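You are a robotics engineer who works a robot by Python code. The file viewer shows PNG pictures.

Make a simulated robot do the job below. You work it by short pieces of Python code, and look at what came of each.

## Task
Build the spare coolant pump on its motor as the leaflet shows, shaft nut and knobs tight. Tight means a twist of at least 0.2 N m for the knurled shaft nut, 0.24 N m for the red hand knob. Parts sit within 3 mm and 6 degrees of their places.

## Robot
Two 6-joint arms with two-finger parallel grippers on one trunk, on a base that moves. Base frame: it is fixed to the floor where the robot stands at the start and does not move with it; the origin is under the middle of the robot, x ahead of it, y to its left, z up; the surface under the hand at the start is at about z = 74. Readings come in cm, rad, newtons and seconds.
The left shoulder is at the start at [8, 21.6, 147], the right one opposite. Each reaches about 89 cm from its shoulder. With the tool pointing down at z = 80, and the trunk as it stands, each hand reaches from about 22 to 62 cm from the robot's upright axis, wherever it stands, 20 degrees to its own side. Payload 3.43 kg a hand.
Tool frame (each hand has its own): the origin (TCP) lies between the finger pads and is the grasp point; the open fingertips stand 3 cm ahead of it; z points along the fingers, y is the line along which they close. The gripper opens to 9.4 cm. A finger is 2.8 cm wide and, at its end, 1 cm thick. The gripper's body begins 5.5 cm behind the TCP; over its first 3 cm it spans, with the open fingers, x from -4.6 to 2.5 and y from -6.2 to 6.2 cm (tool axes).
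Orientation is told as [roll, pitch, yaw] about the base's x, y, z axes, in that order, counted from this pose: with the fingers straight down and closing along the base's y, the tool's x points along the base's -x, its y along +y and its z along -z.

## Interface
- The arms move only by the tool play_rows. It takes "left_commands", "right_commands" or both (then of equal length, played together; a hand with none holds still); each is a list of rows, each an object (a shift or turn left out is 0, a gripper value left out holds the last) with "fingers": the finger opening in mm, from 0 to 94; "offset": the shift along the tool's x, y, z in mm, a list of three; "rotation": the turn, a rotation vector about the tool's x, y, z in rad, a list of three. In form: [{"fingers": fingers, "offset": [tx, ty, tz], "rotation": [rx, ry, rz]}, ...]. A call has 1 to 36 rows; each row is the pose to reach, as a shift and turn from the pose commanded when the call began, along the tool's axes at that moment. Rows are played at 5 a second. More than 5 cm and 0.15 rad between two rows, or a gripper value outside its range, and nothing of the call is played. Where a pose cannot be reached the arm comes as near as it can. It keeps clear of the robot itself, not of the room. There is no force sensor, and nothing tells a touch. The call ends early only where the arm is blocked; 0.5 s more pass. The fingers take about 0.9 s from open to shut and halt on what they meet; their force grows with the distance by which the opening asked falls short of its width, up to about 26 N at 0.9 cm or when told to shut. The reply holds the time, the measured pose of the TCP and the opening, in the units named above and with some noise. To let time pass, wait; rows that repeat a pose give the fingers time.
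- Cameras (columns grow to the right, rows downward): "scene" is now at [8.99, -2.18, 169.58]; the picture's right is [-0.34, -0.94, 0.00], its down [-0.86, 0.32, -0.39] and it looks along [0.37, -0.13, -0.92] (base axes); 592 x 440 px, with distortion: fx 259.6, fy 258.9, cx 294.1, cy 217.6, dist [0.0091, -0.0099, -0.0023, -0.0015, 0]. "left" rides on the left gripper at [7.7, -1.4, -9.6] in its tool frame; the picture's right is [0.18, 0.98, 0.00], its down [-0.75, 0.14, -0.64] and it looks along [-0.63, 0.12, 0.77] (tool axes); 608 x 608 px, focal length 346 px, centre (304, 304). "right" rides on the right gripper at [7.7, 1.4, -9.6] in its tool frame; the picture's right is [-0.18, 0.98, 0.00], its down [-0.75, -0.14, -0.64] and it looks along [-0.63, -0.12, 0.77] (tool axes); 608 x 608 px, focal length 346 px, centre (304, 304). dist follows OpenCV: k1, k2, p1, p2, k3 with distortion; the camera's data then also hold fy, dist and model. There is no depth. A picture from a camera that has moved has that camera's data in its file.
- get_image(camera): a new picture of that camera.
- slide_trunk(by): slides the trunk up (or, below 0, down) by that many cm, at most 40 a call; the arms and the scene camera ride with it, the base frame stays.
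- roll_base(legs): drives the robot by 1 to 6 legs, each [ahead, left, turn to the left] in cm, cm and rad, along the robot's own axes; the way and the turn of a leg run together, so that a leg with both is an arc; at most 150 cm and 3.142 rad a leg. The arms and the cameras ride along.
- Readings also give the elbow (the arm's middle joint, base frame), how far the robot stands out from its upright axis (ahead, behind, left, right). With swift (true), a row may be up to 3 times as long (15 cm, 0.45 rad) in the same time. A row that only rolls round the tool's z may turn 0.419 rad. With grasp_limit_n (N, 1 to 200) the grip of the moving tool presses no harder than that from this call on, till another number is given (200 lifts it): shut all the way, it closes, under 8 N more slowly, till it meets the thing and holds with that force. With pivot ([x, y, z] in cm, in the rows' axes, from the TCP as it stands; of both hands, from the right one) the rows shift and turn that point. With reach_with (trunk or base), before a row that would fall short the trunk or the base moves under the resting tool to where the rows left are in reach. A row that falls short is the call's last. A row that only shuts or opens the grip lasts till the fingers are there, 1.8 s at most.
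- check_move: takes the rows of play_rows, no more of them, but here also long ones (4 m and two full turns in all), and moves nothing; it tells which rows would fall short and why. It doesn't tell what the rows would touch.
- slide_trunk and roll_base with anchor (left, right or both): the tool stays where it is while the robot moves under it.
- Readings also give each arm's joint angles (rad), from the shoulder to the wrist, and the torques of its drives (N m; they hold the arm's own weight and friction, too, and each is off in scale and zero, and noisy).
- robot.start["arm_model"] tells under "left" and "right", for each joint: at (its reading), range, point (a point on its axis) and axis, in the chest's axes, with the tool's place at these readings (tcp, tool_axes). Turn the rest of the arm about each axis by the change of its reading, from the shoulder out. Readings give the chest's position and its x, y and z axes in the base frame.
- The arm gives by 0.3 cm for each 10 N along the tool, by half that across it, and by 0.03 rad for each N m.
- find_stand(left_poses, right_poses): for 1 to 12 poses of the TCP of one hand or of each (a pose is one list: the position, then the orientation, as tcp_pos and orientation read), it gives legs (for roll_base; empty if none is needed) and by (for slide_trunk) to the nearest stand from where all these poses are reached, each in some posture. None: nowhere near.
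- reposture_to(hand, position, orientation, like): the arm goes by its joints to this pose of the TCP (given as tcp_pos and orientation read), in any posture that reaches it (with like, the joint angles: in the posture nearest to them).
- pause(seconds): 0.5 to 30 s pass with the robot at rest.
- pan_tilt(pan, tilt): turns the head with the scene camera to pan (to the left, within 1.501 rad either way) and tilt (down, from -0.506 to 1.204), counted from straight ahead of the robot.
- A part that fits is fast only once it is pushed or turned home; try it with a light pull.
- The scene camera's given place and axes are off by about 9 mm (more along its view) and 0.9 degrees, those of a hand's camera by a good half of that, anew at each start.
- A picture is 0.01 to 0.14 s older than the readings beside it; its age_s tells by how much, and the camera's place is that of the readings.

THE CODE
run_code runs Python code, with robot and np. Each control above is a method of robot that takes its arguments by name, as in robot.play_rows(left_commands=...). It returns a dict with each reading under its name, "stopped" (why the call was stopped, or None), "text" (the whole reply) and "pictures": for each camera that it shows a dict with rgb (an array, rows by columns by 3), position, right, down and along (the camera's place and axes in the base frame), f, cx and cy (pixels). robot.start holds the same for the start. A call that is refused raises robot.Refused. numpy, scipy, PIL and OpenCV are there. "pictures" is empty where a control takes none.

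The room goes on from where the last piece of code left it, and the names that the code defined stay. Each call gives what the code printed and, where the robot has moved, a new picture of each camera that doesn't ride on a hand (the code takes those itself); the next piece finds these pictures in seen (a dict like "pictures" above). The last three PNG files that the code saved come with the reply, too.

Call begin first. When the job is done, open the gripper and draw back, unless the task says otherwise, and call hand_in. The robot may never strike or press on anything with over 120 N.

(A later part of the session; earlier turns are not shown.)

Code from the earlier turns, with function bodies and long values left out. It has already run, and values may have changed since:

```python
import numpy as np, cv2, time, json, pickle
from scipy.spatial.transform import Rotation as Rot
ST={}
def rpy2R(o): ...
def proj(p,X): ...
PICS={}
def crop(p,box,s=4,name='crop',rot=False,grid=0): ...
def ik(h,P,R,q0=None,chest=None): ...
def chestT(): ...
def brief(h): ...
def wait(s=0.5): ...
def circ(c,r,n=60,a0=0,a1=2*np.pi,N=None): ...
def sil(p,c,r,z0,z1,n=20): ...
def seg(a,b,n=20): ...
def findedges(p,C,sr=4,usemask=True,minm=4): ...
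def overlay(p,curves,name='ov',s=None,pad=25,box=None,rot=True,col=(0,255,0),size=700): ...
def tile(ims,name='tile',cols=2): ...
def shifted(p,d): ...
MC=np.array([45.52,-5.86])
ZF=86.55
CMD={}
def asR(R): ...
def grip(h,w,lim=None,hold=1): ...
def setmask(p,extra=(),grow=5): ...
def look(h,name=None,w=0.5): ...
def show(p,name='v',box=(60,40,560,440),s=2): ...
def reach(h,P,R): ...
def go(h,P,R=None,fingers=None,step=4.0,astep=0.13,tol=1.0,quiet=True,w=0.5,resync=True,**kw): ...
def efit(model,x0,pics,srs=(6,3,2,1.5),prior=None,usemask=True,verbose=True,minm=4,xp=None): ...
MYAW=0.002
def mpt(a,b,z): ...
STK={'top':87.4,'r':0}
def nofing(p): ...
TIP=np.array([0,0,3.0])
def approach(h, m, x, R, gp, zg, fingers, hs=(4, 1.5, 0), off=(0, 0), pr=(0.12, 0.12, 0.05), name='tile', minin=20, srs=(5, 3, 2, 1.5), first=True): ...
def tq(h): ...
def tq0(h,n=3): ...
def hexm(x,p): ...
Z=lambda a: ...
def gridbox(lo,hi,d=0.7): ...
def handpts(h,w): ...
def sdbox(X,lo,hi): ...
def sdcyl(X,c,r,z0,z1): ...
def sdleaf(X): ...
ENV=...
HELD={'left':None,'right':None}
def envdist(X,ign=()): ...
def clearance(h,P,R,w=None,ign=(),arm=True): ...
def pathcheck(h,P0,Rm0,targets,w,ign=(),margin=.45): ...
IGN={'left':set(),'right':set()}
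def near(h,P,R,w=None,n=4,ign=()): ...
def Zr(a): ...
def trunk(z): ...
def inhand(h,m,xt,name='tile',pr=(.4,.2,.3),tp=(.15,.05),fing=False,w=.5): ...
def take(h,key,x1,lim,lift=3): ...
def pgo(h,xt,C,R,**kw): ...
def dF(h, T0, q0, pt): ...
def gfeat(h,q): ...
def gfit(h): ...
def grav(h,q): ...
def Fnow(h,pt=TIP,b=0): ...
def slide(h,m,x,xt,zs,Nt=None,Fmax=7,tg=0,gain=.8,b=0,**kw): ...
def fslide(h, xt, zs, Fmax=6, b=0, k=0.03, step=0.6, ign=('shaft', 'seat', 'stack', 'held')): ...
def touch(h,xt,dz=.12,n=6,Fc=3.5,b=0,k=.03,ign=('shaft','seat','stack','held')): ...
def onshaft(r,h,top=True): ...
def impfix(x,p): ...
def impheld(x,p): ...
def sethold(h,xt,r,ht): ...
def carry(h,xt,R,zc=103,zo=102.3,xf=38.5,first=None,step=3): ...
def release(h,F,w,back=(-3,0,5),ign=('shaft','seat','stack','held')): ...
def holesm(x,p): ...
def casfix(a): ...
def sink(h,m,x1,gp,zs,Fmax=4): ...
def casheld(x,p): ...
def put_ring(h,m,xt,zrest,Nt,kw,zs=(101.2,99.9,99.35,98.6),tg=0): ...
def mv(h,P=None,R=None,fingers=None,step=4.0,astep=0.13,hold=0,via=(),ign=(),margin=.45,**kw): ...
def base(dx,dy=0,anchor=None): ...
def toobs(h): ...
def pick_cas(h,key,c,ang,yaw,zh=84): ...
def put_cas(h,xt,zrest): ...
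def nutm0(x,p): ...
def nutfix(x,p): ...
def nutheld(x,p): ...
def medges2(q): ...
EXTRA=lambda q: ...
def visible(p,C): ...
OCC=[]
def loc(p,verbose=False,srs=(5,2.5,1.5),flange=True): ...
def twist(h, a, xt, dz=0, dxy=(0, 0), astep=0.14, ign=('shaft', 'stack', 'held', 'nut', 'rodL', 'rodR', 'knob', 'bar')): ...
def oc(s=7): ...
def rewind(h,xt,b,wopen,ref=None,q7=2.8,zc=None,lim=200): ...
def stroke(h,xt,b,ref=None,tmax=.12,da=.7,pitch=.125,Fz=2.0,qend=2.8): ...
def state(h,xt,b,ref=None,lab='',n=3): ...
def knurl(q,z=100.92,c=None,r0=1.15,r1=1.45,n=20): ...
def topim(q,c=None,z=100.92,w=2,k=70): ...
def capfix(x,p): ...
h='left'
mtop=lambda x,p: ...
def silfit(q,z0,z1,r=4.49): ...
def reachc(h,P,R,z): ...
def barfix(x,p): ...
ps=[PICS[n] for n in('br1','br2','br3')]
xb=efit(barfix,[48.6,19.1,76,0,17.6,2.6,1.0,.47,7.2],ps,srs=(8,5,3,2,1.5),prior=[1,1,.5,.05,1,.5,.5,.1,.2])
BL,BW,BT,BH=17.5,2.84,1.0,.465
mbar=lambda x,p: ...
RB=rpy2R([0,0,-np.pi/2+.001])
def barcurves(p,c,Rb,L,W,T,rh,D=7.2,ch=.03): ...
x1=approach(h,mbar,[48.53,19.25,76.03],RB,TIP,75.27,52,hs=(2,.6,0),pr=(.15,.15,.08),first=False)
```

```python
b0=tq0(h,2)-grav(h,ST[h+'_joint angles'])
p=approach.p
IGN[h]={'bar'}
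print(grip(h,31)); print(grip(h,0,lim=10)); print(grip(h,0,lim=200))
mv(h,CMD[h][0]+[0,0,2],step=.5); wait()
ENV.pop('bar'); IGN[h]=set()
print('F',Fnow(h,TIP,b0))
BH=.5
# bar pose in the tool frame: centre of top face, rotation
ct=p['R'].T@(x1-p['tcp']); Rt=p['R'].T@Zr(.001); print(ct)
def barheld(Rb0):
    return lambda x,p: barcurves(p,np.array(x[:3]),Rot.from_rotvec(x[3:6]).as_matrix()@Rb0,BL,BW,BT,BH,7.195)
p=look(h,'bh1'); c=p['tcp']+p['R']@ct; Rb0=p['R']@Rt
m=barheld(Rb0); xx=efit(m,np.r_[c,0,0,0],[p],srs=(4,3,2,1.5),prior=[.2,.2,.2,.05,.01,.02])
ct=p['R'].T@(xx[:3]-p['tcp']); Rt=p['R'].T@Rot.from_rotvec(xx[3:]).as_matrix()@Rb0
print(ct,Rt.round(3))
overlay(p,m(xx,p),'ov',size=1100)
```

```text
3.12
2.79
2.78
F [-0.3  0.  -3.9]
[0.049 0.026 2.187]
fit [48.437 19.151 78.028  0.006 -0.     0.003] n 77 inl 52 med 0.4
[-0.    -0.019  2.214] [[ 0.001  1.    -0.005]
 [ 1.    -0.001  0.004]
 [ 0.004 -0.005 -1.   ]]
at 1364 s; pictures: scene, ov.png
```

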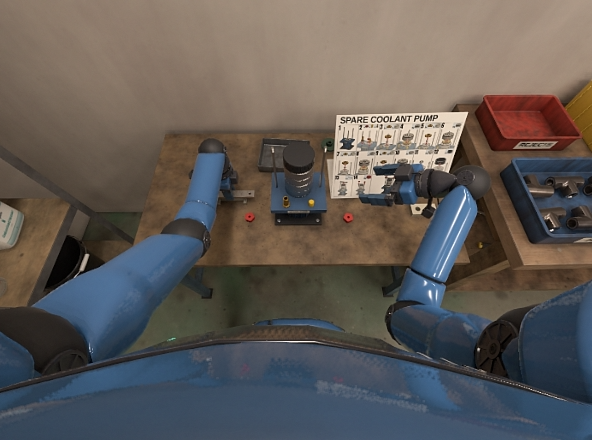

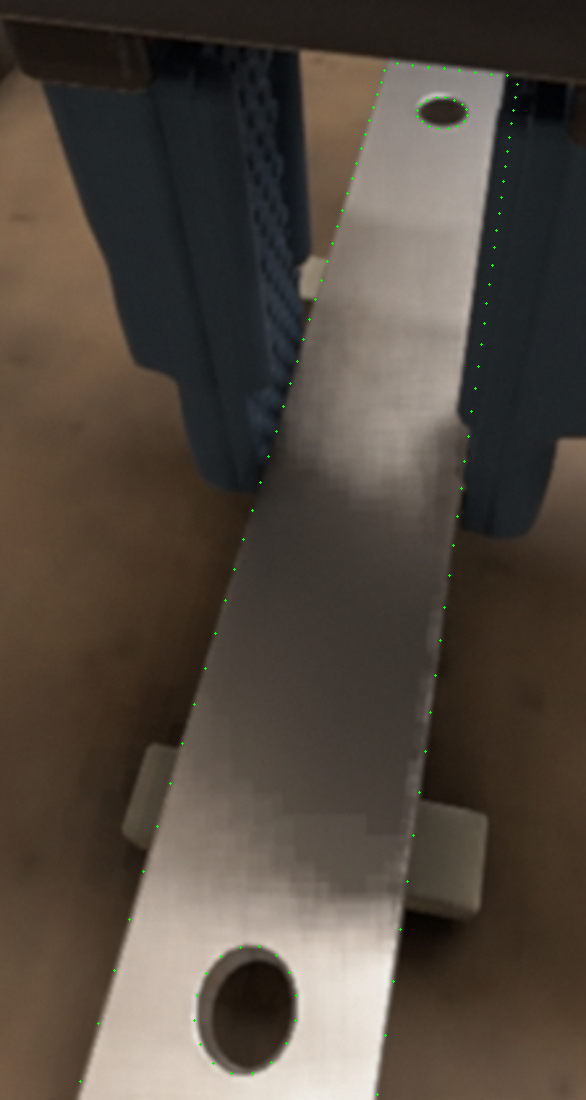

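```python
G=gridbox((-BW/2,-BL/2,-BT),(BW/2,BL/2,0),.6); HELD[h]=ct+G@Rt.T
go(h,[48.4,19.2,92],RB,step=2)
def reachb(h,P,R,z,dx=0,dy=0):
    c,C=chestT(); c=c.copy(); c[2]=z; c[0]+=dx; c[1]+=dy; q,m=ik(h,P,asR(R),chest=(c,C)); return q.round(2),round(float(m),2)
for dx in (0,-3,-5,-7):
    print('dx',dx)
    for hh,P,R in (('left',[48.5,19,109.8],RB),('left',[*MC,109.8],RB),('left',[*MC,106],RB),('left',[45.5,1.33,109.7],[0,0,0]),('right',[45.5,-13.05,109.7],[0,0,0]),('left',[45.5,-13.05,107],[0,0,0])):
        print('  ',hh,np.round(P,1),reachb(hh,P,R,149.5,dx))
    print('   picks',reachb('left',[39.6,11.9,77.5],[0,0,0],134,dx),reachb('right',[39.2,-24,77.5],[0,0,0],134,dx))
```

```text
dx 0
   left [ 48.5  19.  109.8] (array([ 0.02,  0.6 ,  0.  ,  1.36, -0.  , -1.96, -1.59]), 0.05)
   left [ 45.5  -5.9 109.8] (array([-0.43,  0.67,  0.  ,  1.23, -0.  , -1.9 , -1.14]), 0.1)
   left [ 45.5  -5.9 106. ] (array([-0.43,  0.65,  0.  ,  1.15, -0.  , -1.8 , -1.14]), 0.21)
   left [ 45.5   1.3 109.7] (array([-0.31,  0.59,  0.  ,  1.37, -0.  , -1.96,  0.31]), 0.04)
   right [ 45.5 -13.  109.7] (array([-0.23,  0.56,  0.  ,  1.43,  0.  , -1.99,  0.23]), 0.02)
   left [ 45.5 -13.  107. ] (array([-0.54,  0.78,  0.  ,  0.95, -0.  , -1.72,  0.54]), 0.28)
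   picks (array([-0.13,  0.29,  0.  ,  1.32, -0.  , -1.61,  0.13]), 0.39) (array([-0.03,  0.27,  0.  ,  1.35,  0.  , -1.62,  0.03]), 0.38)
dx -3
   left [ 48.5  19.  109.8] (array([ 0.02,  0.69,  0.  ,  1.19, -0.  , -1.88, -1.59]), 0.12)
   left [ 45.5  -5.9 109.8] (array([-0.41,  0.76,  0.  ,  1.06, -0.  , -1.83, -1.16]), 0.18)
   left [ 45.5  -5.9 106. ] (array([-0.41,  0.75,  0.  ,  0.97, -0.  , -1.72, -1.16]), 0.29)
   left [ 45.5   1.3 109.7] (array([-0.3 ,  0.68,  0.  ,  1.22, -0.  , -1.9 ,  0.3 ]), 0.11)
   right [ 45.5 -13.  109.7] (array([-0.22,  0.64,  0.  ,  1.28,  0.  , -1.92,  0.22]), 0.08)
   left [ 45.5 -13.  107. ] (array([-0.52,  0.9 ,  0.  ,  0.71, -0.  , -1.61,  0.52]), 0.4)
   picks (array([-0.12,  0.39,  0.  ,  1.18, -0.  , -1.57,  0.12]), 0.44) (array([-0.02,  0.36,  0.  ,  1.22,  0.  , -1.58,  0.02]), 0.43)
dx -5
   left [ 48.5  19.  109.8] (array([ 0.02,  0.76,  0.  ,  1.06, -0.  , -1.83, -1.59]), 0.18)
   left [ 45.5  -5.9 109.8] (array([-0.4 ,  0.84,  0.  ,  0.93, -0.  , -1.76, -1.17]), 0.25)
   left [ 45.5  -5.9 106. ] (array([-0.4 ,  0.83,  0.  ,  0.81, -0.  , -1.64, -1.17]), 0.36)
   left [ 45.5   1.3 109.7] (array([-0.29,  0.74,  0.  ,  1.1 , -0.  , -1.84,  0.29]), 0.17)
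   right [ 45.5 -13.  109.7] (array([-0.21,  0.7 ,  0.  ,  1.17,  0.  , -1.87,  0.21]), 0.13)
   left [ 45.5 -13.  107. ] (array([-0.5 ,  1.04,  0.  ,  0.43, -0.  , -1.47,  0.5 ]), 0.4)
   picks (array([-0.12,  0.46,  0.  ,  1.07, -0.  , -1.53,  0.12]), 0.48) (array([-0.02,  0.43,  0.  ,  1.11,  0.  , -1.54,  0.02]), 0.47)
dx -7
   left [ 48.5  19.  109.8] (array([ 0.02,  0.84,  0.  ,  0.91, -0.  , -1.76, -1.59]), 0.25)
   left [ 45.5  -5.9 109.8] (array([-0.39,  0.92,  0.  ,  0.76, -0.  , -1.68, -1.18]), 0.33)
   left [ 45.5  -5.9 106. ] (array([-0.39,  0.94,  0.  ,  0.6 , -0.  , -1.54, -1.18]), 0.47)
   left [ 45.5   1.3 109.7] (array([-0.28,  0.81,  0.  ,  0.97, -0.  , -1.78,  0.28]), 0.23)
   right [ 45.5 -13.  109.7] (array([-0.2 ,  0.77,  0.  ,  1.04,  0.  , -1.82,  0.2 ]), 0.19)
   left [ 45.5 -13.  107. ] (array([-0.49,  1.21,  0.  ,  0.09, -0.  , -1.29,  0.49]), -9.0)
   picks (array([-0.12,  0.53,  0.  ,  0.95, -0.  , -1.48,  0.12]), 0.53) (array([-0.02,  0.5 ,  0.  ,  0.99,  0.  , -1.5 ,  0.02]), 0.51)
at 1366 s; pictures: scene
```

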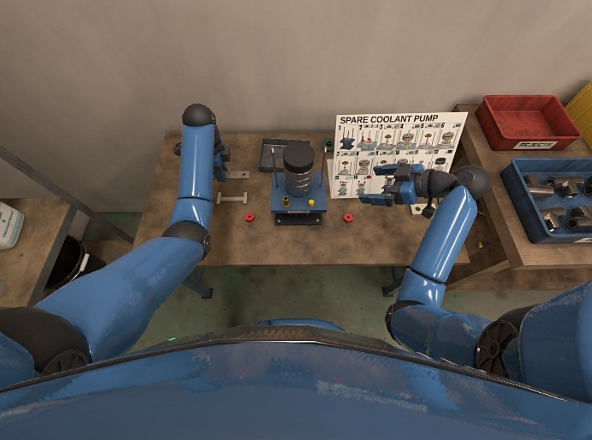

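```python
trunk(149.5)
base(-4)
brief('left'); brief('right')
go('right',[36,-27,103],[0,-.95,1.05])
go(h,[47,19,110.2],RB,step=2.5)
go(h,[*MC,110.2],RB,step=2.5)
p=look(h,'bh2'); po=look('right','obs',0)
show(p,'v',box=(0,0,608,608),s=1.5); show(po,'v2',box=(0,0,608,608),s=1.5)
```

```text
chest 149.17
base [-17.7  -3.5 149.2] [-18.66, 0.02, -0.192] None
left t 1371.7 P [44.55 19.21 91.75] rpy [ 0.     0.002 -1.568] w 2.78 q [ 0.02  0.6   0.    0.79 -0.   -1.4  -1.59] 
right t 1371.7 P [ 32.26 -26.83 101.43] rpy [ 0.002 -0.946  1.053] w 9.41 q [ 0.45  0.05  0.    1.65  0.94 -1.59 -1.43]
at 1380 s; pictures: scene, v.png, v2.png
```

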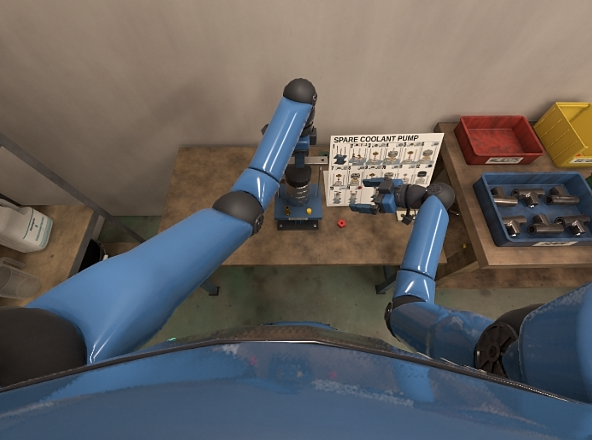

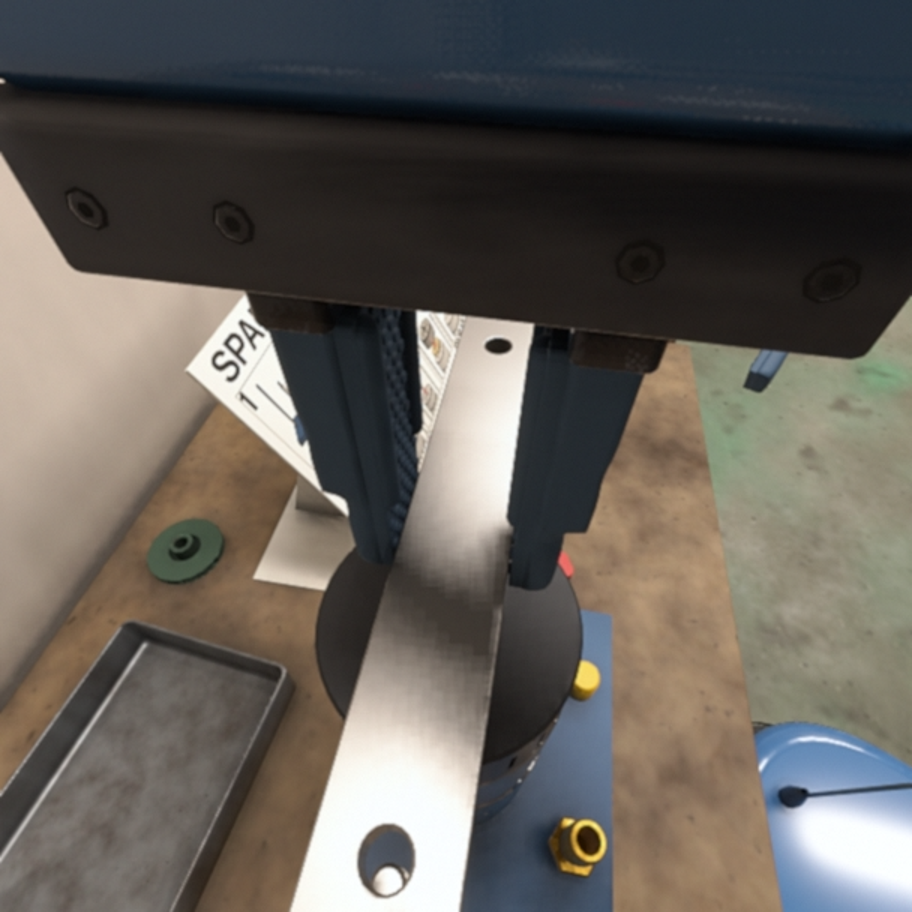

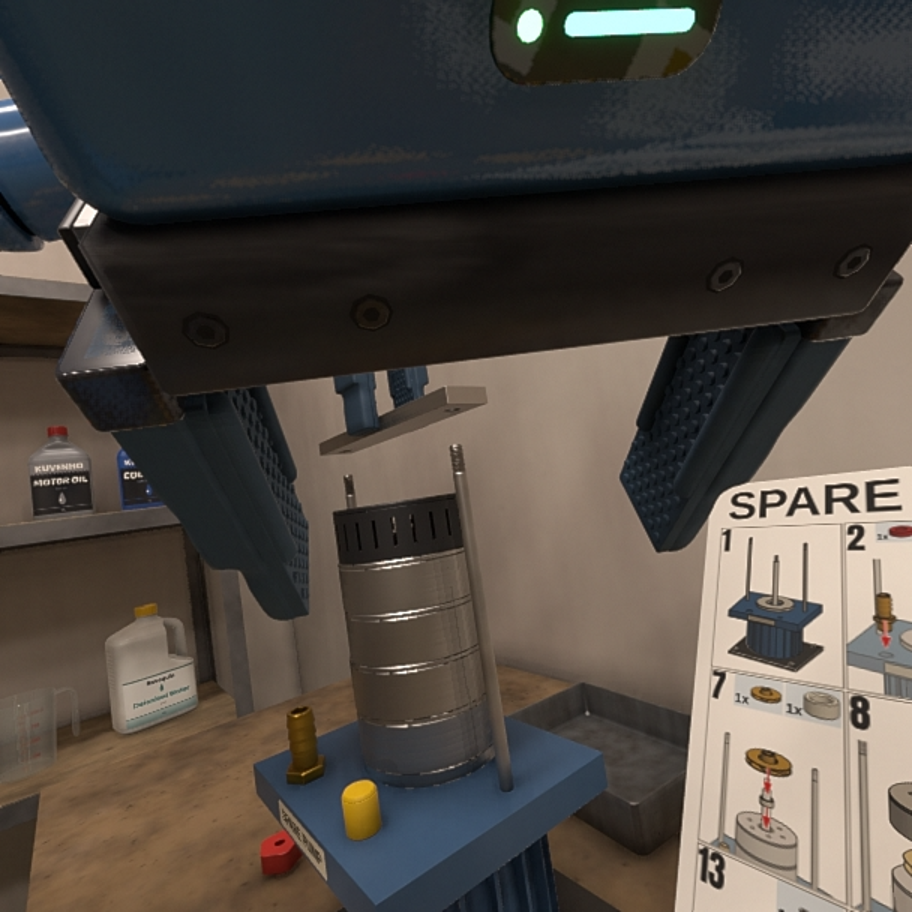

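```python
print(near('right',[42.5,-23,104.5],[0,-.95,1.35],9.4), reach('right',[42.5,-23,104.5],[0,-.95,1.35]))
go('right',[42.5,-23,104.5],[0,-.95,1.35],step=2)
RODL=mpt(0,7.195,0); RODR=mpt(0,-7.195,0)
po=look('right','obs'); qo=loc(po); print(qo['inl'],qo['dx'],qo['position'])
p=look(h,'bh2',0)
c=p['tcp']+p['R']@ct; Rb0=p['R']@Rt; m=barheld(Rb0); x0=np.r_[c,0,0,0]
print(c,Rot.from_matrix(Rb0).as_rotvec())
im1=overlay(p,[circ(c+Rb0@[0,7.195,0],.5,24),circ(np.r_[RODL[:2],105.35],.36,24)],name=None,size=700,pad=15)
im2=overlay(qo,m(x0,qo)+sil(qo,RODR,.385,102,105.3,10)+sil(qo,RODL,.385,103,105.3,10),name=None,size=900)
tile([im1,im2])
```

```text
{'rodR': 7.72, 'stack': 10.22, 'otherhand': 12.04, 'leaflet': 14.14} (array([ 0.28,  0.44,  0.  ,  1.19,  0.95, -1.66, -1.55]), 0.35)
99 [ 0.011  0.005  0.055  0.    -0.001  0.002] [ 37.586 -34.591 104.288]
[ 45.311  -6.135 108.283] [-0.001  0.005  0.003]
at 1382 s; pictures: scene, tile.png
```

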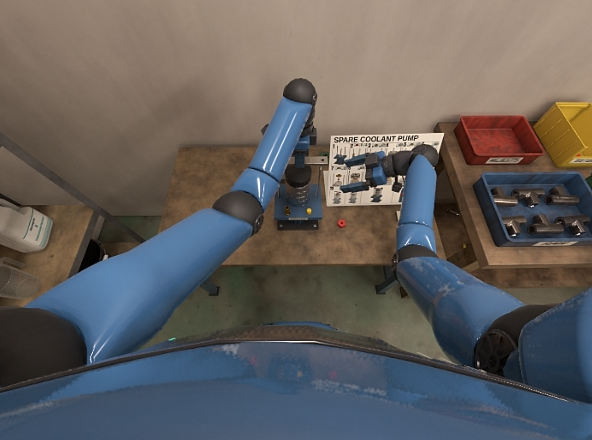

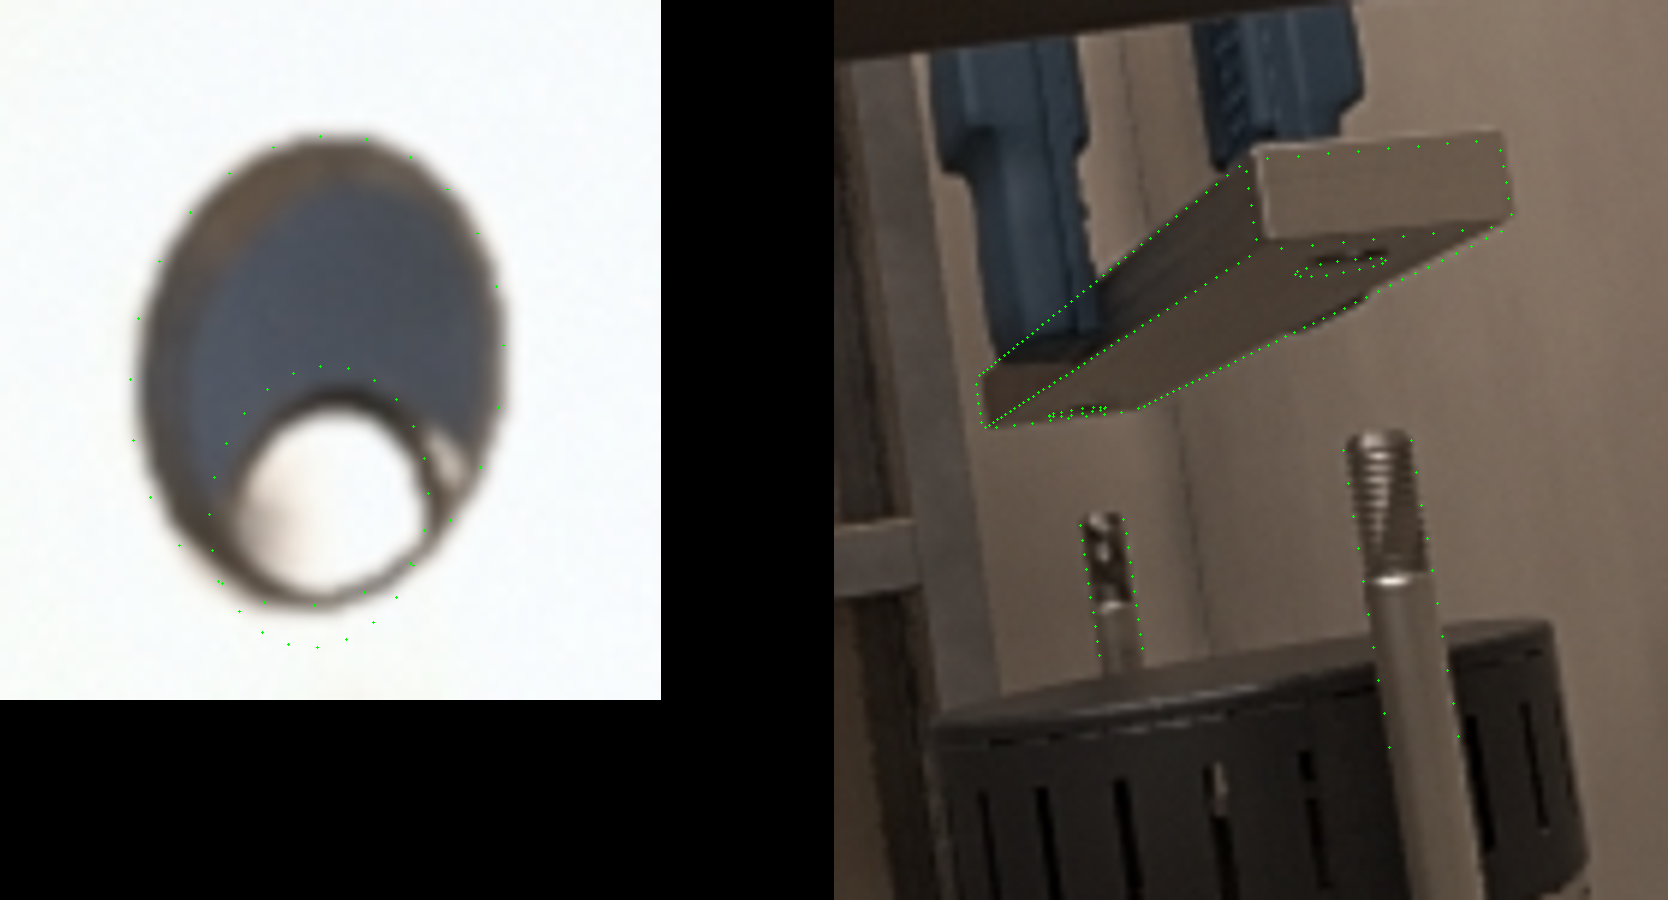

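```python
CAPC=np.array([45.66,-5.825])
def barmeas(name='tile',w=.5,rodtip=True):
    global ct,Rt
    p=look(h,'bh',w); qo=loc(look('right','obs',0))
    # bar in hand
    c=p['tcp']+p['R']@ct; Rb0=p['R']@Rt
    mh=lambda x,p_: [C for C in barheld(Rb0)(x,p_)]
    xx=efit(mh,np.r_[c,0,0,0],[setmask(dict(p),grow=3)],srs=(2.5,1.5),prior=[.05,.05,.03,.02,.003,.003],verbose=False)
    c=xx[:3]; Rb0=Rot.from_rotvec(xx[3:]).as_matrix()@Rb0; slip=xx[3]
    pl=nofing(p); qo.pop('_cam',None)
    def state_(x):
        G=Rot.from_rotvec(x[3:6]).as_matrix(); return c+x[:3],G@Rb0,G
    def vis(C,cam):   # seen past the bar, or through its left hole
        ok=np.ones(len(C),bool)
        for zz in (0,-BT):
            A=(C-c)@Rb0; B=(cam-c)@Rb0; t=(zz-A[:,2])/(B[2]-A[:,2]); X=A+t[:,None]*(B-A)
            ok&=(t<0)|(np.abs(X[:,0])>BW/2+.25)|(np.hypot(X[:,0],X[:,1]-7.195)<.455)
        return ok
    W=[circ(np.r_[CAPC,102.73],4.43,70),seg(mpt(-9,8.9,ZF),mpt(-9,-8.9,ZF),30)]
    if rodtip: W.append(circ(np.r_[RODL[:2],105.33],.335,40))
    runs=[]
    for i,C in enumerate(W):
        uv=np.clip(proj(p,C).astype(int),0,607); v=np.flatnonzero(vis(C,p['position'])&(p['mask'][uv[:,1],uv[:,0]]>0))
        runs+=[C[r] for r in np.split(v,np.flatnonzero(np.diff(v)>1)+1) if len(r)>=3]
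    findedges(pl,W[1])
    def m(x,p_):
        cc,Rb,G=state_(x)
        if p_ is pl:
            q=dict(pl); q['position']=cc+G@(pl['position']-c)
            for k in('right','down','along'): q[k]=G@pl[k]
            return q,runs
        return p_,barcurves(p_,cc,Rb,BL,BW,BT,BH,7.195)
    x=efit(m,np.zeros(6),[pl,qo],srs=(4,2.5,1.5),prior=[.15]*3+[.004]*3,verbose=False,minm=3)
    cc,Rb,G=state_(x); hl=cc+Rb@[0,7.195,-BT]; hr=cc+Rb@[0,-7.195,-BT]
    print('holeL',(hl-RODL).round(2),'holeR',(hr-RODR).round(2),'rot',(Rot.from_matrix(Rb).as_rotvec()*1000).round(0),'slip %.3f'%slip,'inl',efit.inl,'/',efit.n,'shift',x[:3].round(2),(x[3:]*1000).round(0),'w',ST[h+'_gripper_width'])
    q,_=m(x,pl)
    tile([overlay(q,[circ(cc+Rb@[0,7.195,0],.5,24),circ(np.r_[RODL[:2],105.33],.335,24)],name=None,size=600,pad=12),overlay(qo,m(x,qo)[1]+sil(qo,RODR,.385,102,105.3,10),name=None,size=800)],name)
    barmeas.tcp=cc+G@(p['tcp']-c)
    return cc,Rb
def barservo(cc,Rb,zbot,gain=.9,rg=.8,step=.4,tilt=0):
    P,R=CMD[h]; G=Rot.from_rotvec(Rot.from_matrix(Zr(MYAW)@Rot.from_rotvec([tilt,0,0]).as_matrix()@Rb.T).as_rotvec()*rg).as_matrix()
    cb=cc+Rb@[0,0,-BT]; arm=cb-barmeas.tcp
    d=np.r_[(np.array(MC)-cb[:2])*gain,zbot-cb[2]]
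    mv(h,P+d+arm-G@arm,G@R,step=step,ign=('held','stack'))
cc,Rb=barmeas(w=0)
barservo(cc,Rb,106.2); cc,Rb=barmeas()
b=tq0(h,3)-grav(h,ST[h+'_joint angles'])
```

```text
holeL [ -0.17  -0.39 107.25] holeR [ -0.15  -0.39 107.37] rot [-8.  5.  3.] slip -0.011 inl 197 / 261 shift [ 0.05 -0.1   0.02] [ 3.  1. -0.] w 2.78
holeL [  0.13   0.12 106.21] holeR [  0.14   0.12 106.18] rot [2. 7. 2.] slip -0.010 inl 170 / 219 shift [ 0.05 -0.07 -0.  ] [ 4.  2. -3.] w 2.78
at 1385 s; pictures: scene, tile.png
```

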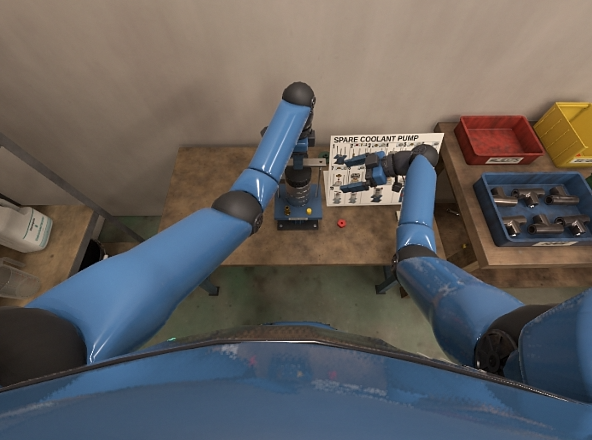

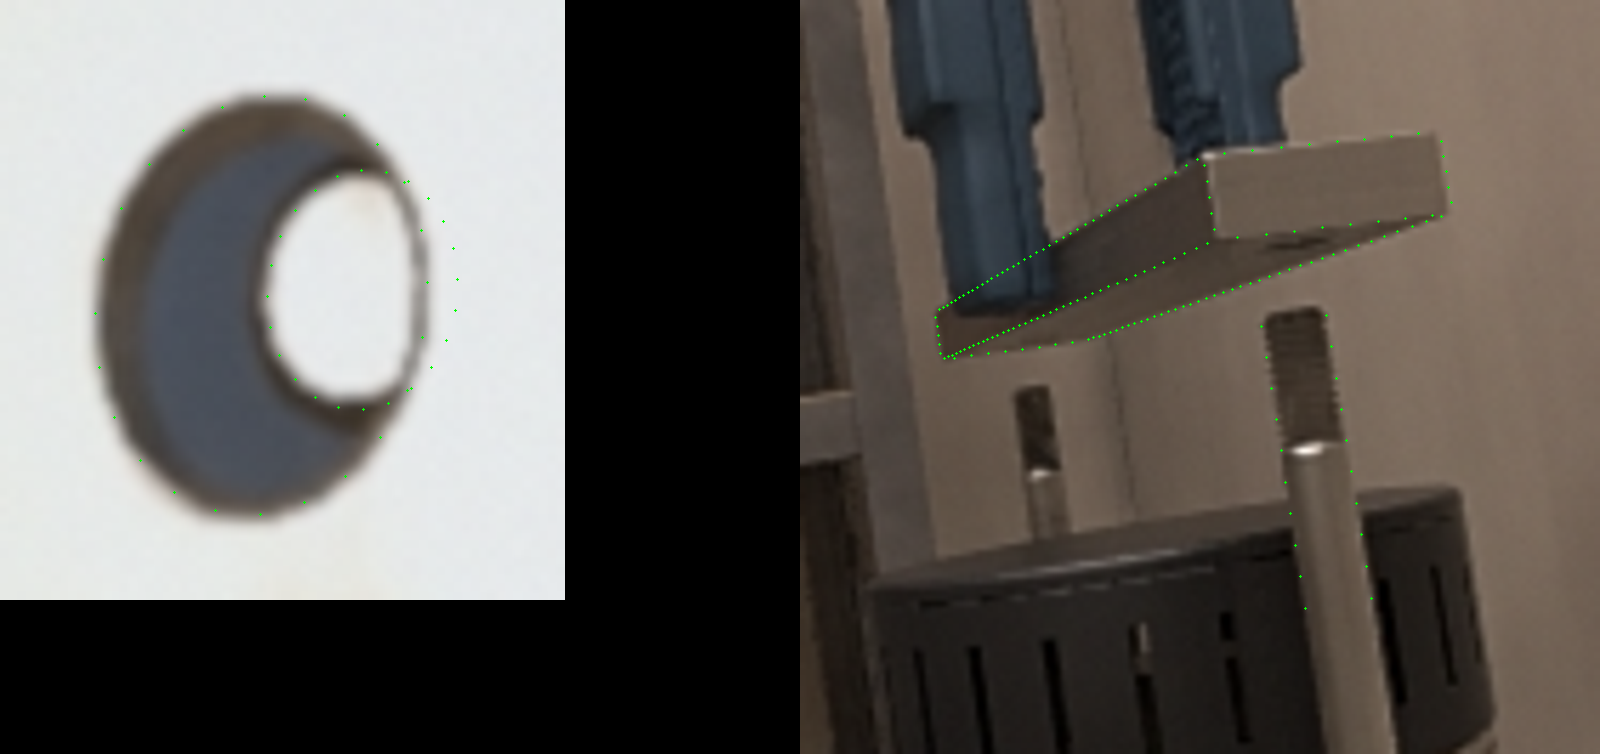

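```python
barservo(cc,Rb,105.8,gain=.8,rg=.4); cc,Rb=barmeas(); print(Fnow(h,TIP,b))
barservo(cc,Rb,105.55,gain=.7,rg=0); cc,Rb=barmeas(); print(Fnow(h,TIP,b))
```

```text
holeL [ -0.04  -0.   105.79] holeR [ -0.02  -0.   105.76] rot [2. 6. 3.] slip -0.011 inl 183 / 232 shift [-0.02 -0.07 -0.02] [ 5.  1. -2.] w 2.78
[ 0.1 -0.3 -0.5]
holeL [ -0.06   0.13 105.54] holeR [ -0.04   0.13 105.52] rot [1. 6. 4.] slip -0.011 inl 167 / 216 shift [ 0.03 -0.04  0.01] [ 5.  1. -2.] w 2.78
[ 0.1 -0.2  0.1]
at 1388 s; pictures: scene, tile.png
```

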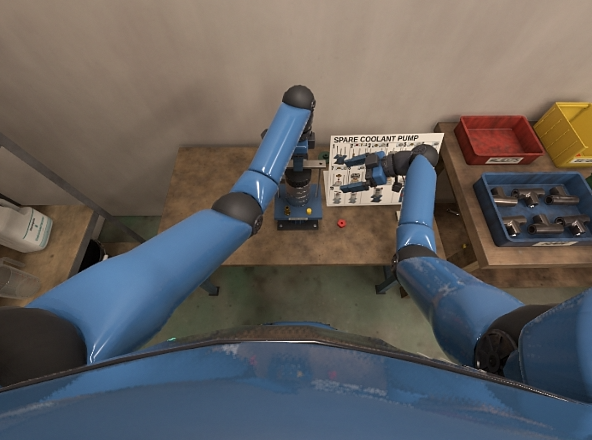

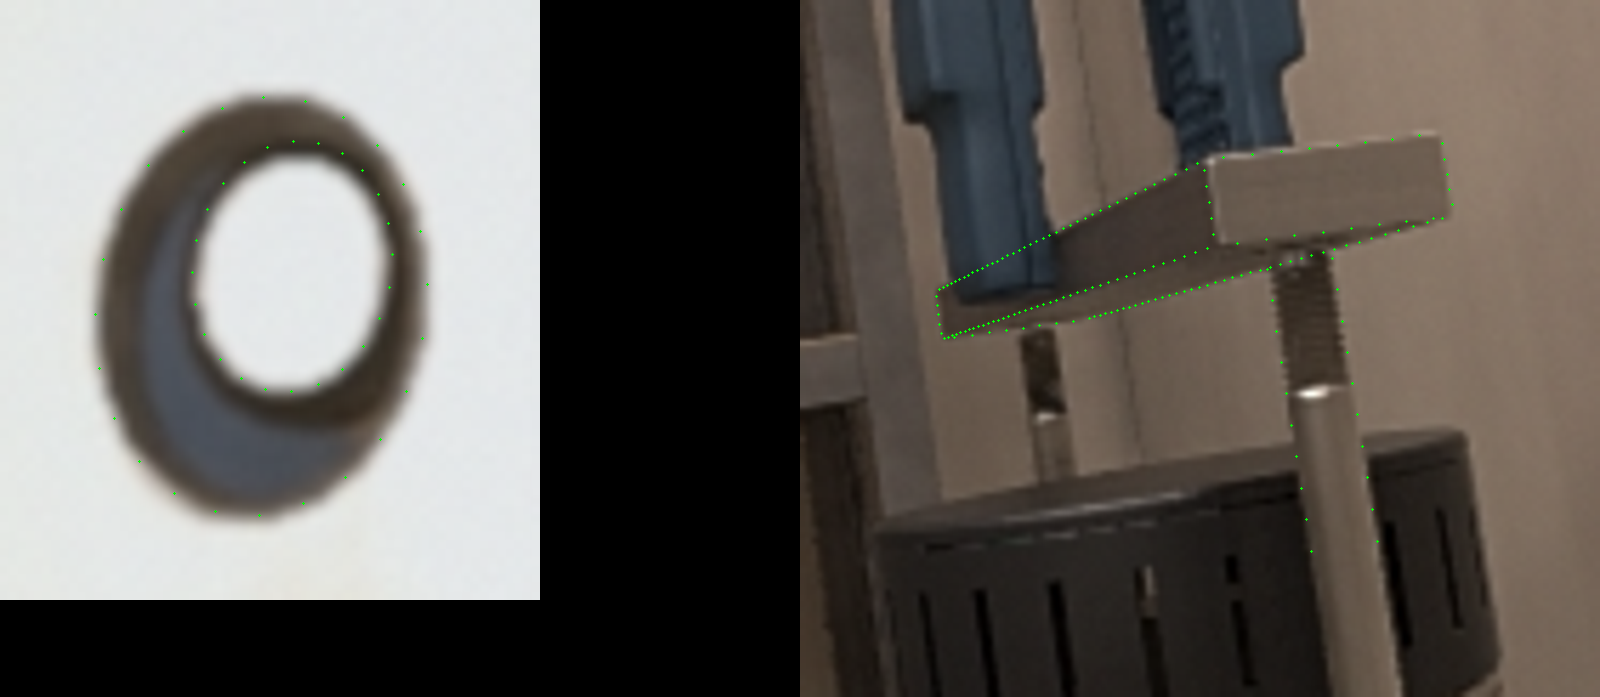

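```python
barservo(cc,Rb,105.48,gain=.8,rg=0); cc,Rb=barmeas(); print(Fnow(h,TIP,b))
for z in (105.25,105.0,104.6):
    barservo(cc,Rb,z,gain=.6,rg=0,step=.15); cc,Rb=barmeas(); F=Fnow(h,TIP,b); print(F)
    if F[2]>2.5: break
```

```text
holeL [  0.01  -0.03 105.57] holeR [  0.03  -0.03 105.54] rot [2. 6. 3.] slip -0.011 inl 172 / 228 shift [ 0.02 -0.14  0.07] [ 5.  2. -2.] w 2.78
[ 0.1 -0.1 -0. ]
holeL [ -0.07   0.22 105.25] holeR [ -0.02   0.22 105.22] rot [2. 8. 6.] slip -0.011 inl 161 / 197 shift [ 0.06  0.05 -0.  ] [5. 3. 0.] w 2.78
[-0.1 -0.1 -0.2]
holeL [ -0.09  -0.12 104.96] holeR [ -0.05  -0.12 104.93] rot [2. 6. 4.] slip -0.011 inl 168 / 217 shift [-0.03 -0.06  0.03] [ 4.  2. -2.] w 2.78
[0.2 2.5 0.7]
holeL [ -0.09  -0.06 104.68] holeR [ -0.07  -0.06 104.62] rot [4. 6. 4.] slip -0.003 inl 161 / 214 shift [ 0.04 -0.08  0.04] [-2.  0. -1.] w 2.78
[0.2 0.  0.1]
at 1393 s; pictures: scene, tile.png
```

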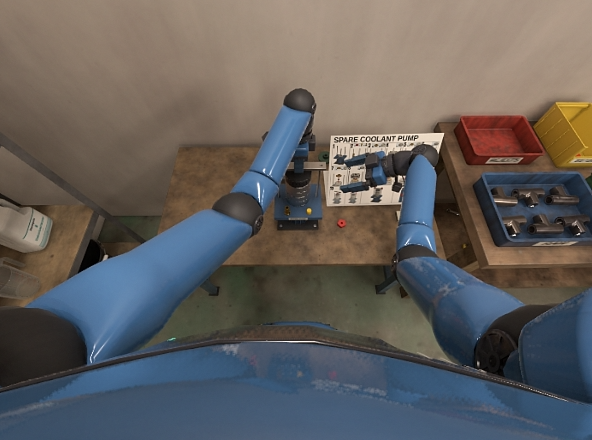

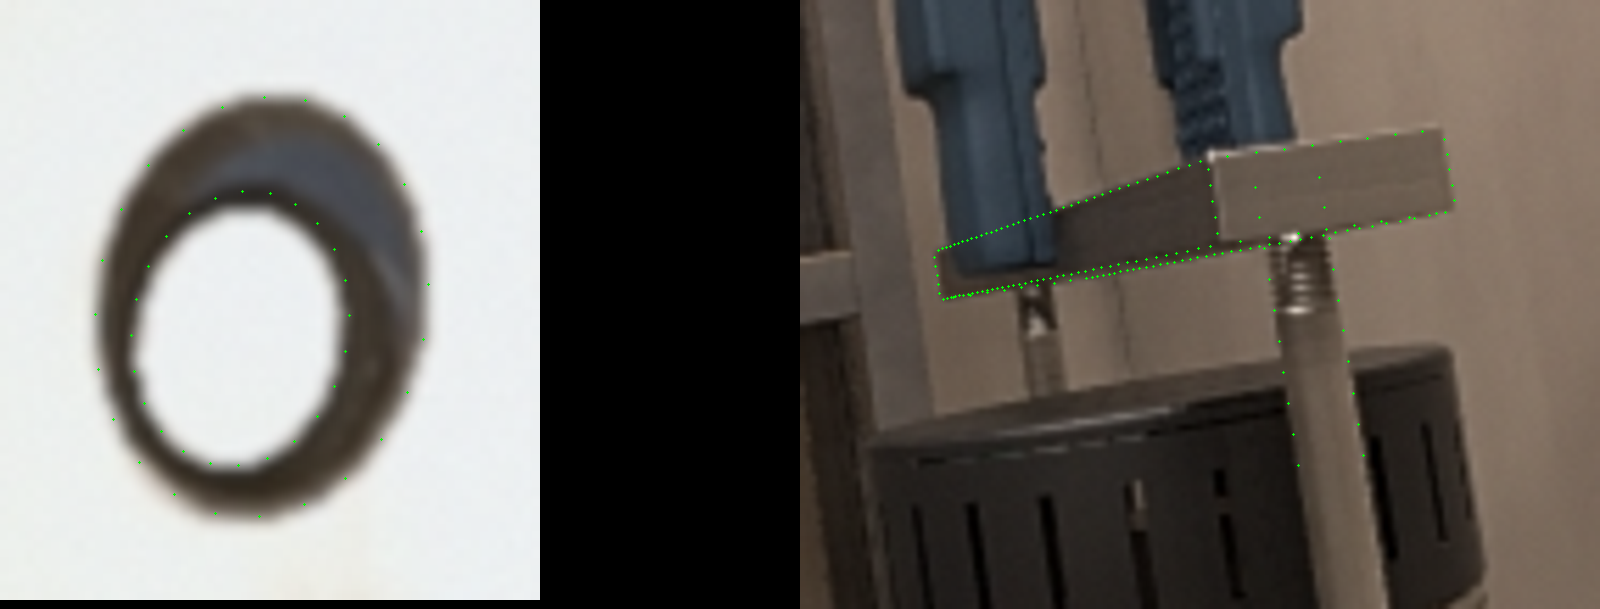

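```python
for z in (104.0,103.4,102.98):
    barservo(cc,Rb,z,gain=.5,rg=0,step=.25); cc,Rb=barmeas(); F=Fnow(h,TIP,b); print(F)
    if F[2]>2.5: break
else:
    for i in range(4):
        mv(h,CMD[h][0]+[0,0,-.11],step=.15,ign=('held','stack')); cc,Rb=barmeas(); F=Fnow(h,TIP,b); print(F)
        if F[2]>3.5: break
```

```text
holeL [  0.02   0.03 104.01] holeR [  0.04   0.03 103.96] rot [4. 6. 3.] slip -0.008 inl 134 / 165 shift [ 0.02 -0.04  0.05] [ 3.  1. -2.] w 2.78
[ 0.  -0.4  0. ]
holeL [ -0.12  -0.01 103.45] holeR [ -0.07  -0.01 103.38] rot [5. 4. 5.] slip -0.006 inl 134 / 173 shift [ 0.02 -0.06  0.03] [ 3.  0. -0.] w 2.78
[ 0.  -0.2 -0.2]
holeL [  0.07  -0.06 103.03] holeR [  0.09  -0.06 102.96] rot [5. 8. 4.] slip -0.003 inl 132 / 209 shift [-0.   -0.05  0.09] [-0.  3. -1.] w 2.78
[-0.5 -0.1 -0.3]
holeL [  0.07   0.06 102.91] holeR [  0.1    0.06 102.85] rot [4. 5. 4.] slip -0.008 inl 144 / 192 shift [-0.01 -0.02  0.05] [ 5.  5. -0.] w 2.78
[-1.7  0.1 -1.6]
holeL [  0.03  -0.04 102.85] holeR [  0.07  -0.04 102.76] rot [ 6. -1.  5.] slip -0.002 inl 150 / 196 shift [-0.04 -0.05  0.11] [-0.  1.  1.] w 2.78
[-1.8 -0.3  1.2]
holeL [  0.03   0.03 102.8 ] holeR [  0.07   0.03 102.76] rot [ 3. -2.  5.] slip -0.005 inl 142 / 190 shift [-0.08 -0.04  0.07] [2. 1. 0.] w 2.78
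[ 1.  -1.   3.6]
at 1400 s; pictures: scene, tile.png
```

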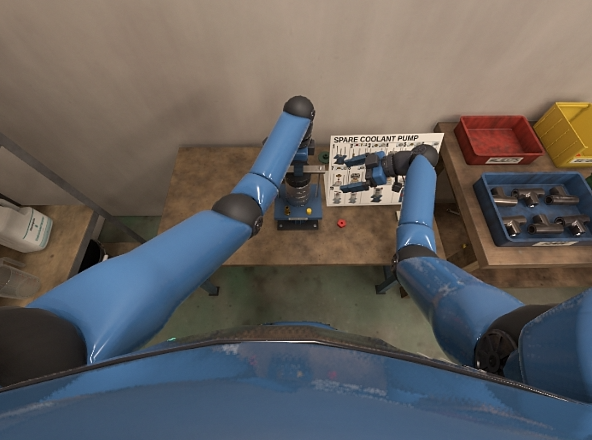

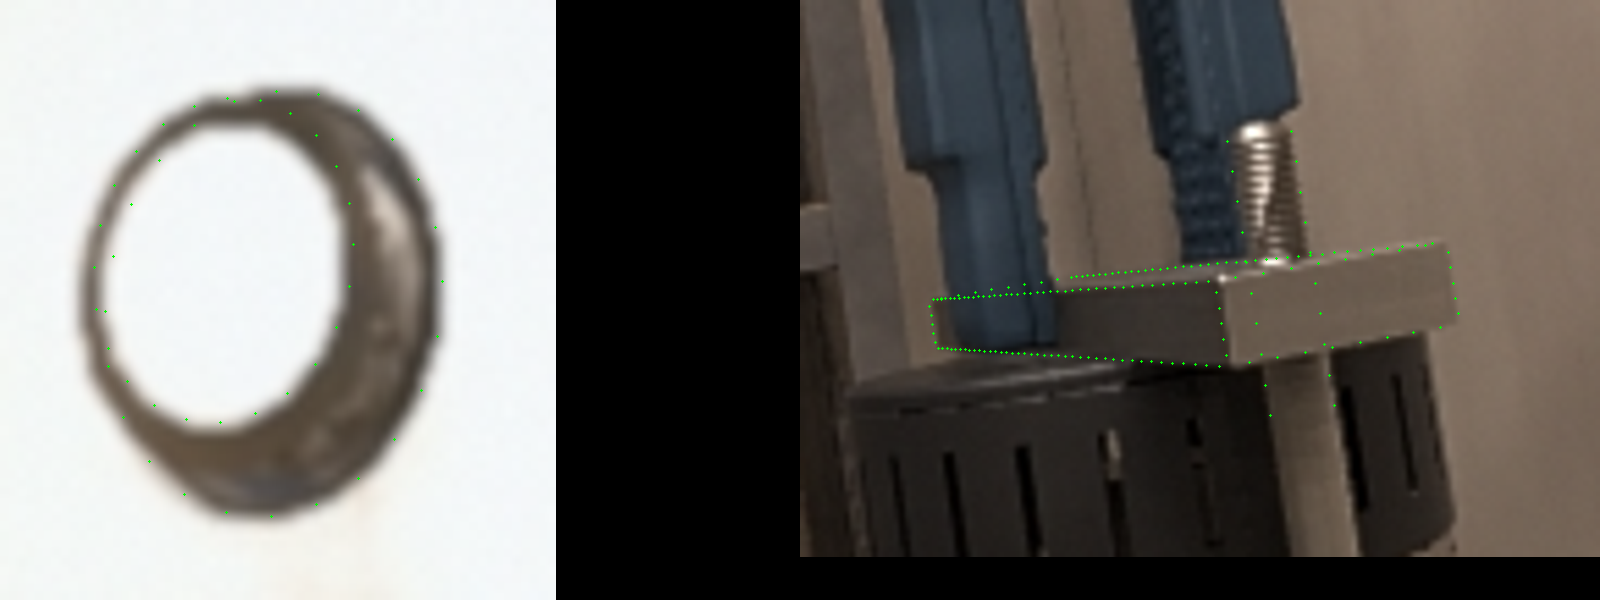

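```python
grip(h,36); HELD[h]=None
mv(h,CMD[h][0]+[0,0,1.6],step=.6,ign=('stack',)); 
ENV['barOn']=('b',(44.05,-14.65,102.77),(46.99,2.95,103.78)); OCC[:]=['barOn']; STK['rodtop']=102.6
go(h,[*MC,110],RB,fingers=94,step=1.5)
p=look(h,'bo1'); q=loc(p); qo=loc(look('right','obs',0)); print(q['inl'],q['dx'],qo['inl'],qo['dx'])
show(p,'v',box=(0,0,608,608),s=1.5); show(qo,'v2',box=(0,0,608,608),s=1.5)
```

```text
27 [ 0.04   0.     0.086 -0.    -0.001 -0.001] 95 [-0.003  0.051  0.081  0.001 -0.001  0.001]
at 1404 s; pictures: scene, v.png, v2.png
```

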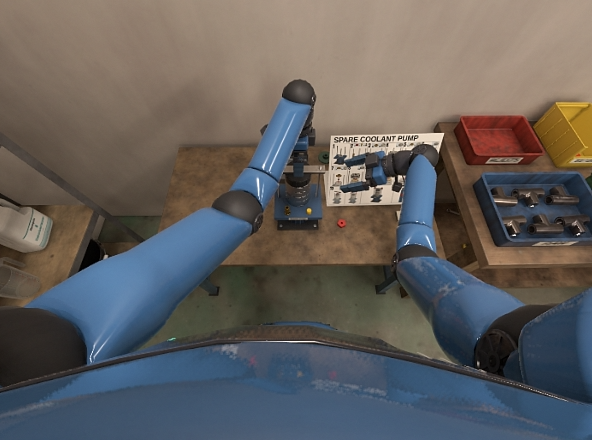

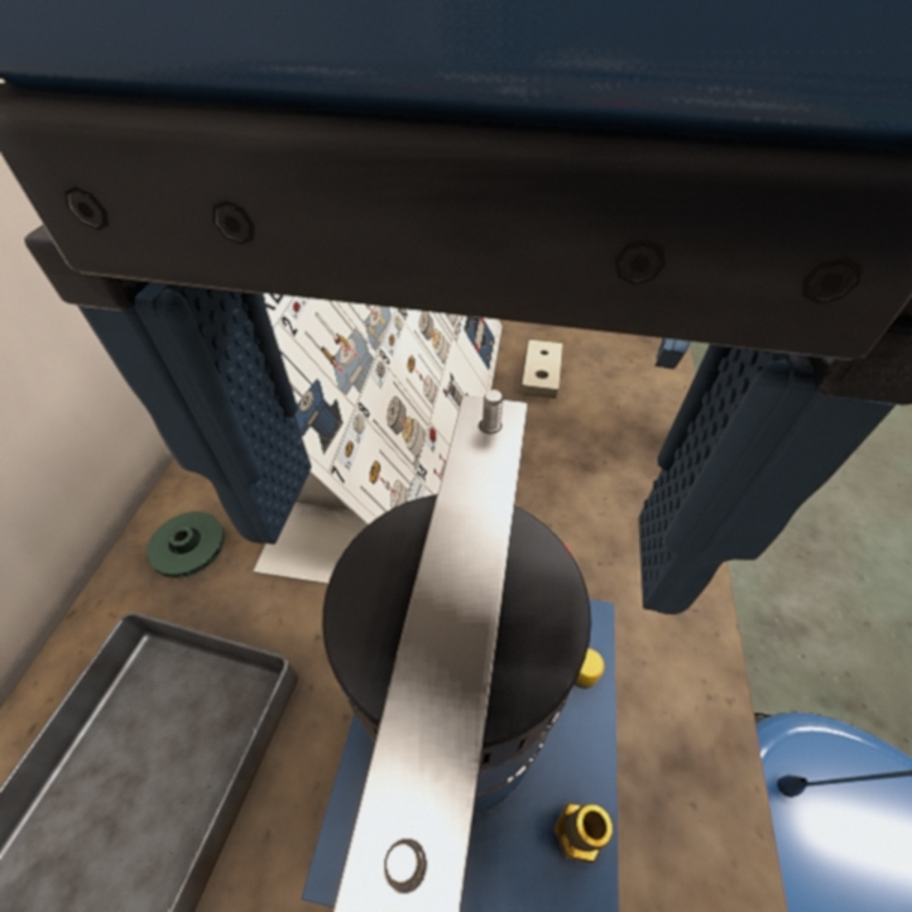

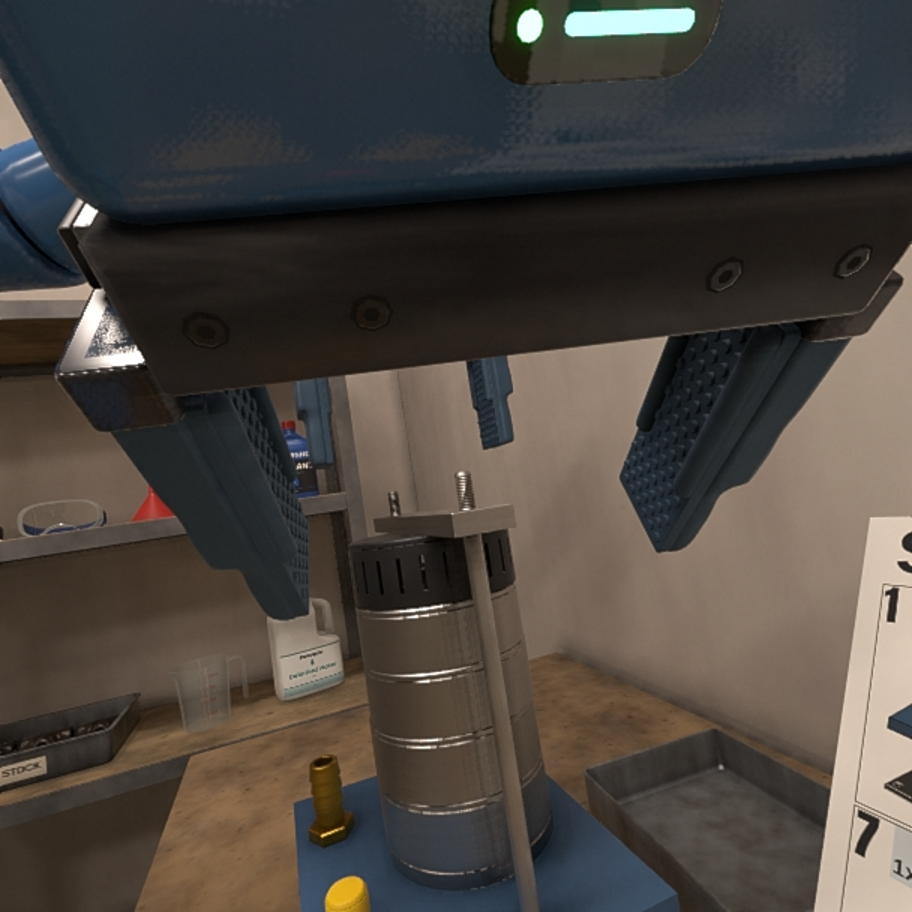

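```python
def m_(x,p):
    q=shifted(p,x[:6]); c=np.r_[x[6:8],102.72]
    return q,[circ(np.r_[RODL[:2],105.33],.325,24),circ(np.r_[RODR[:2],105.33],.325,12,np.pi*1.15,np.pi*1.85)]+sil(q,RODR,.37,104,105.1,6)+[circ(c,x[8],30,-1.05,1.05),circ(c,x[8],24,np.pi-.3,np.pi+1.05),seg(mpt(-9,8.,ZF),mpt(-9,-8.9,ZF),30),seg(mpt(5.966,8,ZF),mpt(5.966,2,ZF),10)]
p=PICS['bo1']; findedges(p,seg(mpt(0,0,90),mpt(0,0,91)))
xx=efit(m_,np.r_[np.zeros(6),CAPC,4.45],[p],srs=(3,2,1.5),prior=[.15]*3+[.004]*3+[.5,.5,.05]); print('cap off',xx[6:8]-MC)
q,Cs=m_(xx,p); im=overlay(q,Cs,name=None,size=900)
for z0,z1 in ((99.8,102.3),(96.7,99.0),(93.7,96.0),(90.7,93),(87.7,90)): print(z0,silfit([qo],z0,z1))
tile([im,overlay(qo,sil(qo,MC,4.49,88,102.6,40),name=None,size=900,pad=30)])
```

```text
fit [ 0.071 -0.063  0.043  0.     0.001 -0.    45.613 -5.739  4.461] n 131 inl 123 med 0.18
cap off [0.093 0.121]
99.8 (array([-0.015, -0.16 ,  4.494]), 28, 28)
96.7 (array([-0.   ,  0.007,  4.49 ]), 28, 28)
93.7 (array([ 0.026, -0.042,  4.491]), 26, 28)
90.7 (array([-0.054,  0.043,  4.489]), 27, 27)
87.7 (array([-0.047, -0.015,  4.491]), 23, 25)
at 1404 s; pictures: tile.png
```

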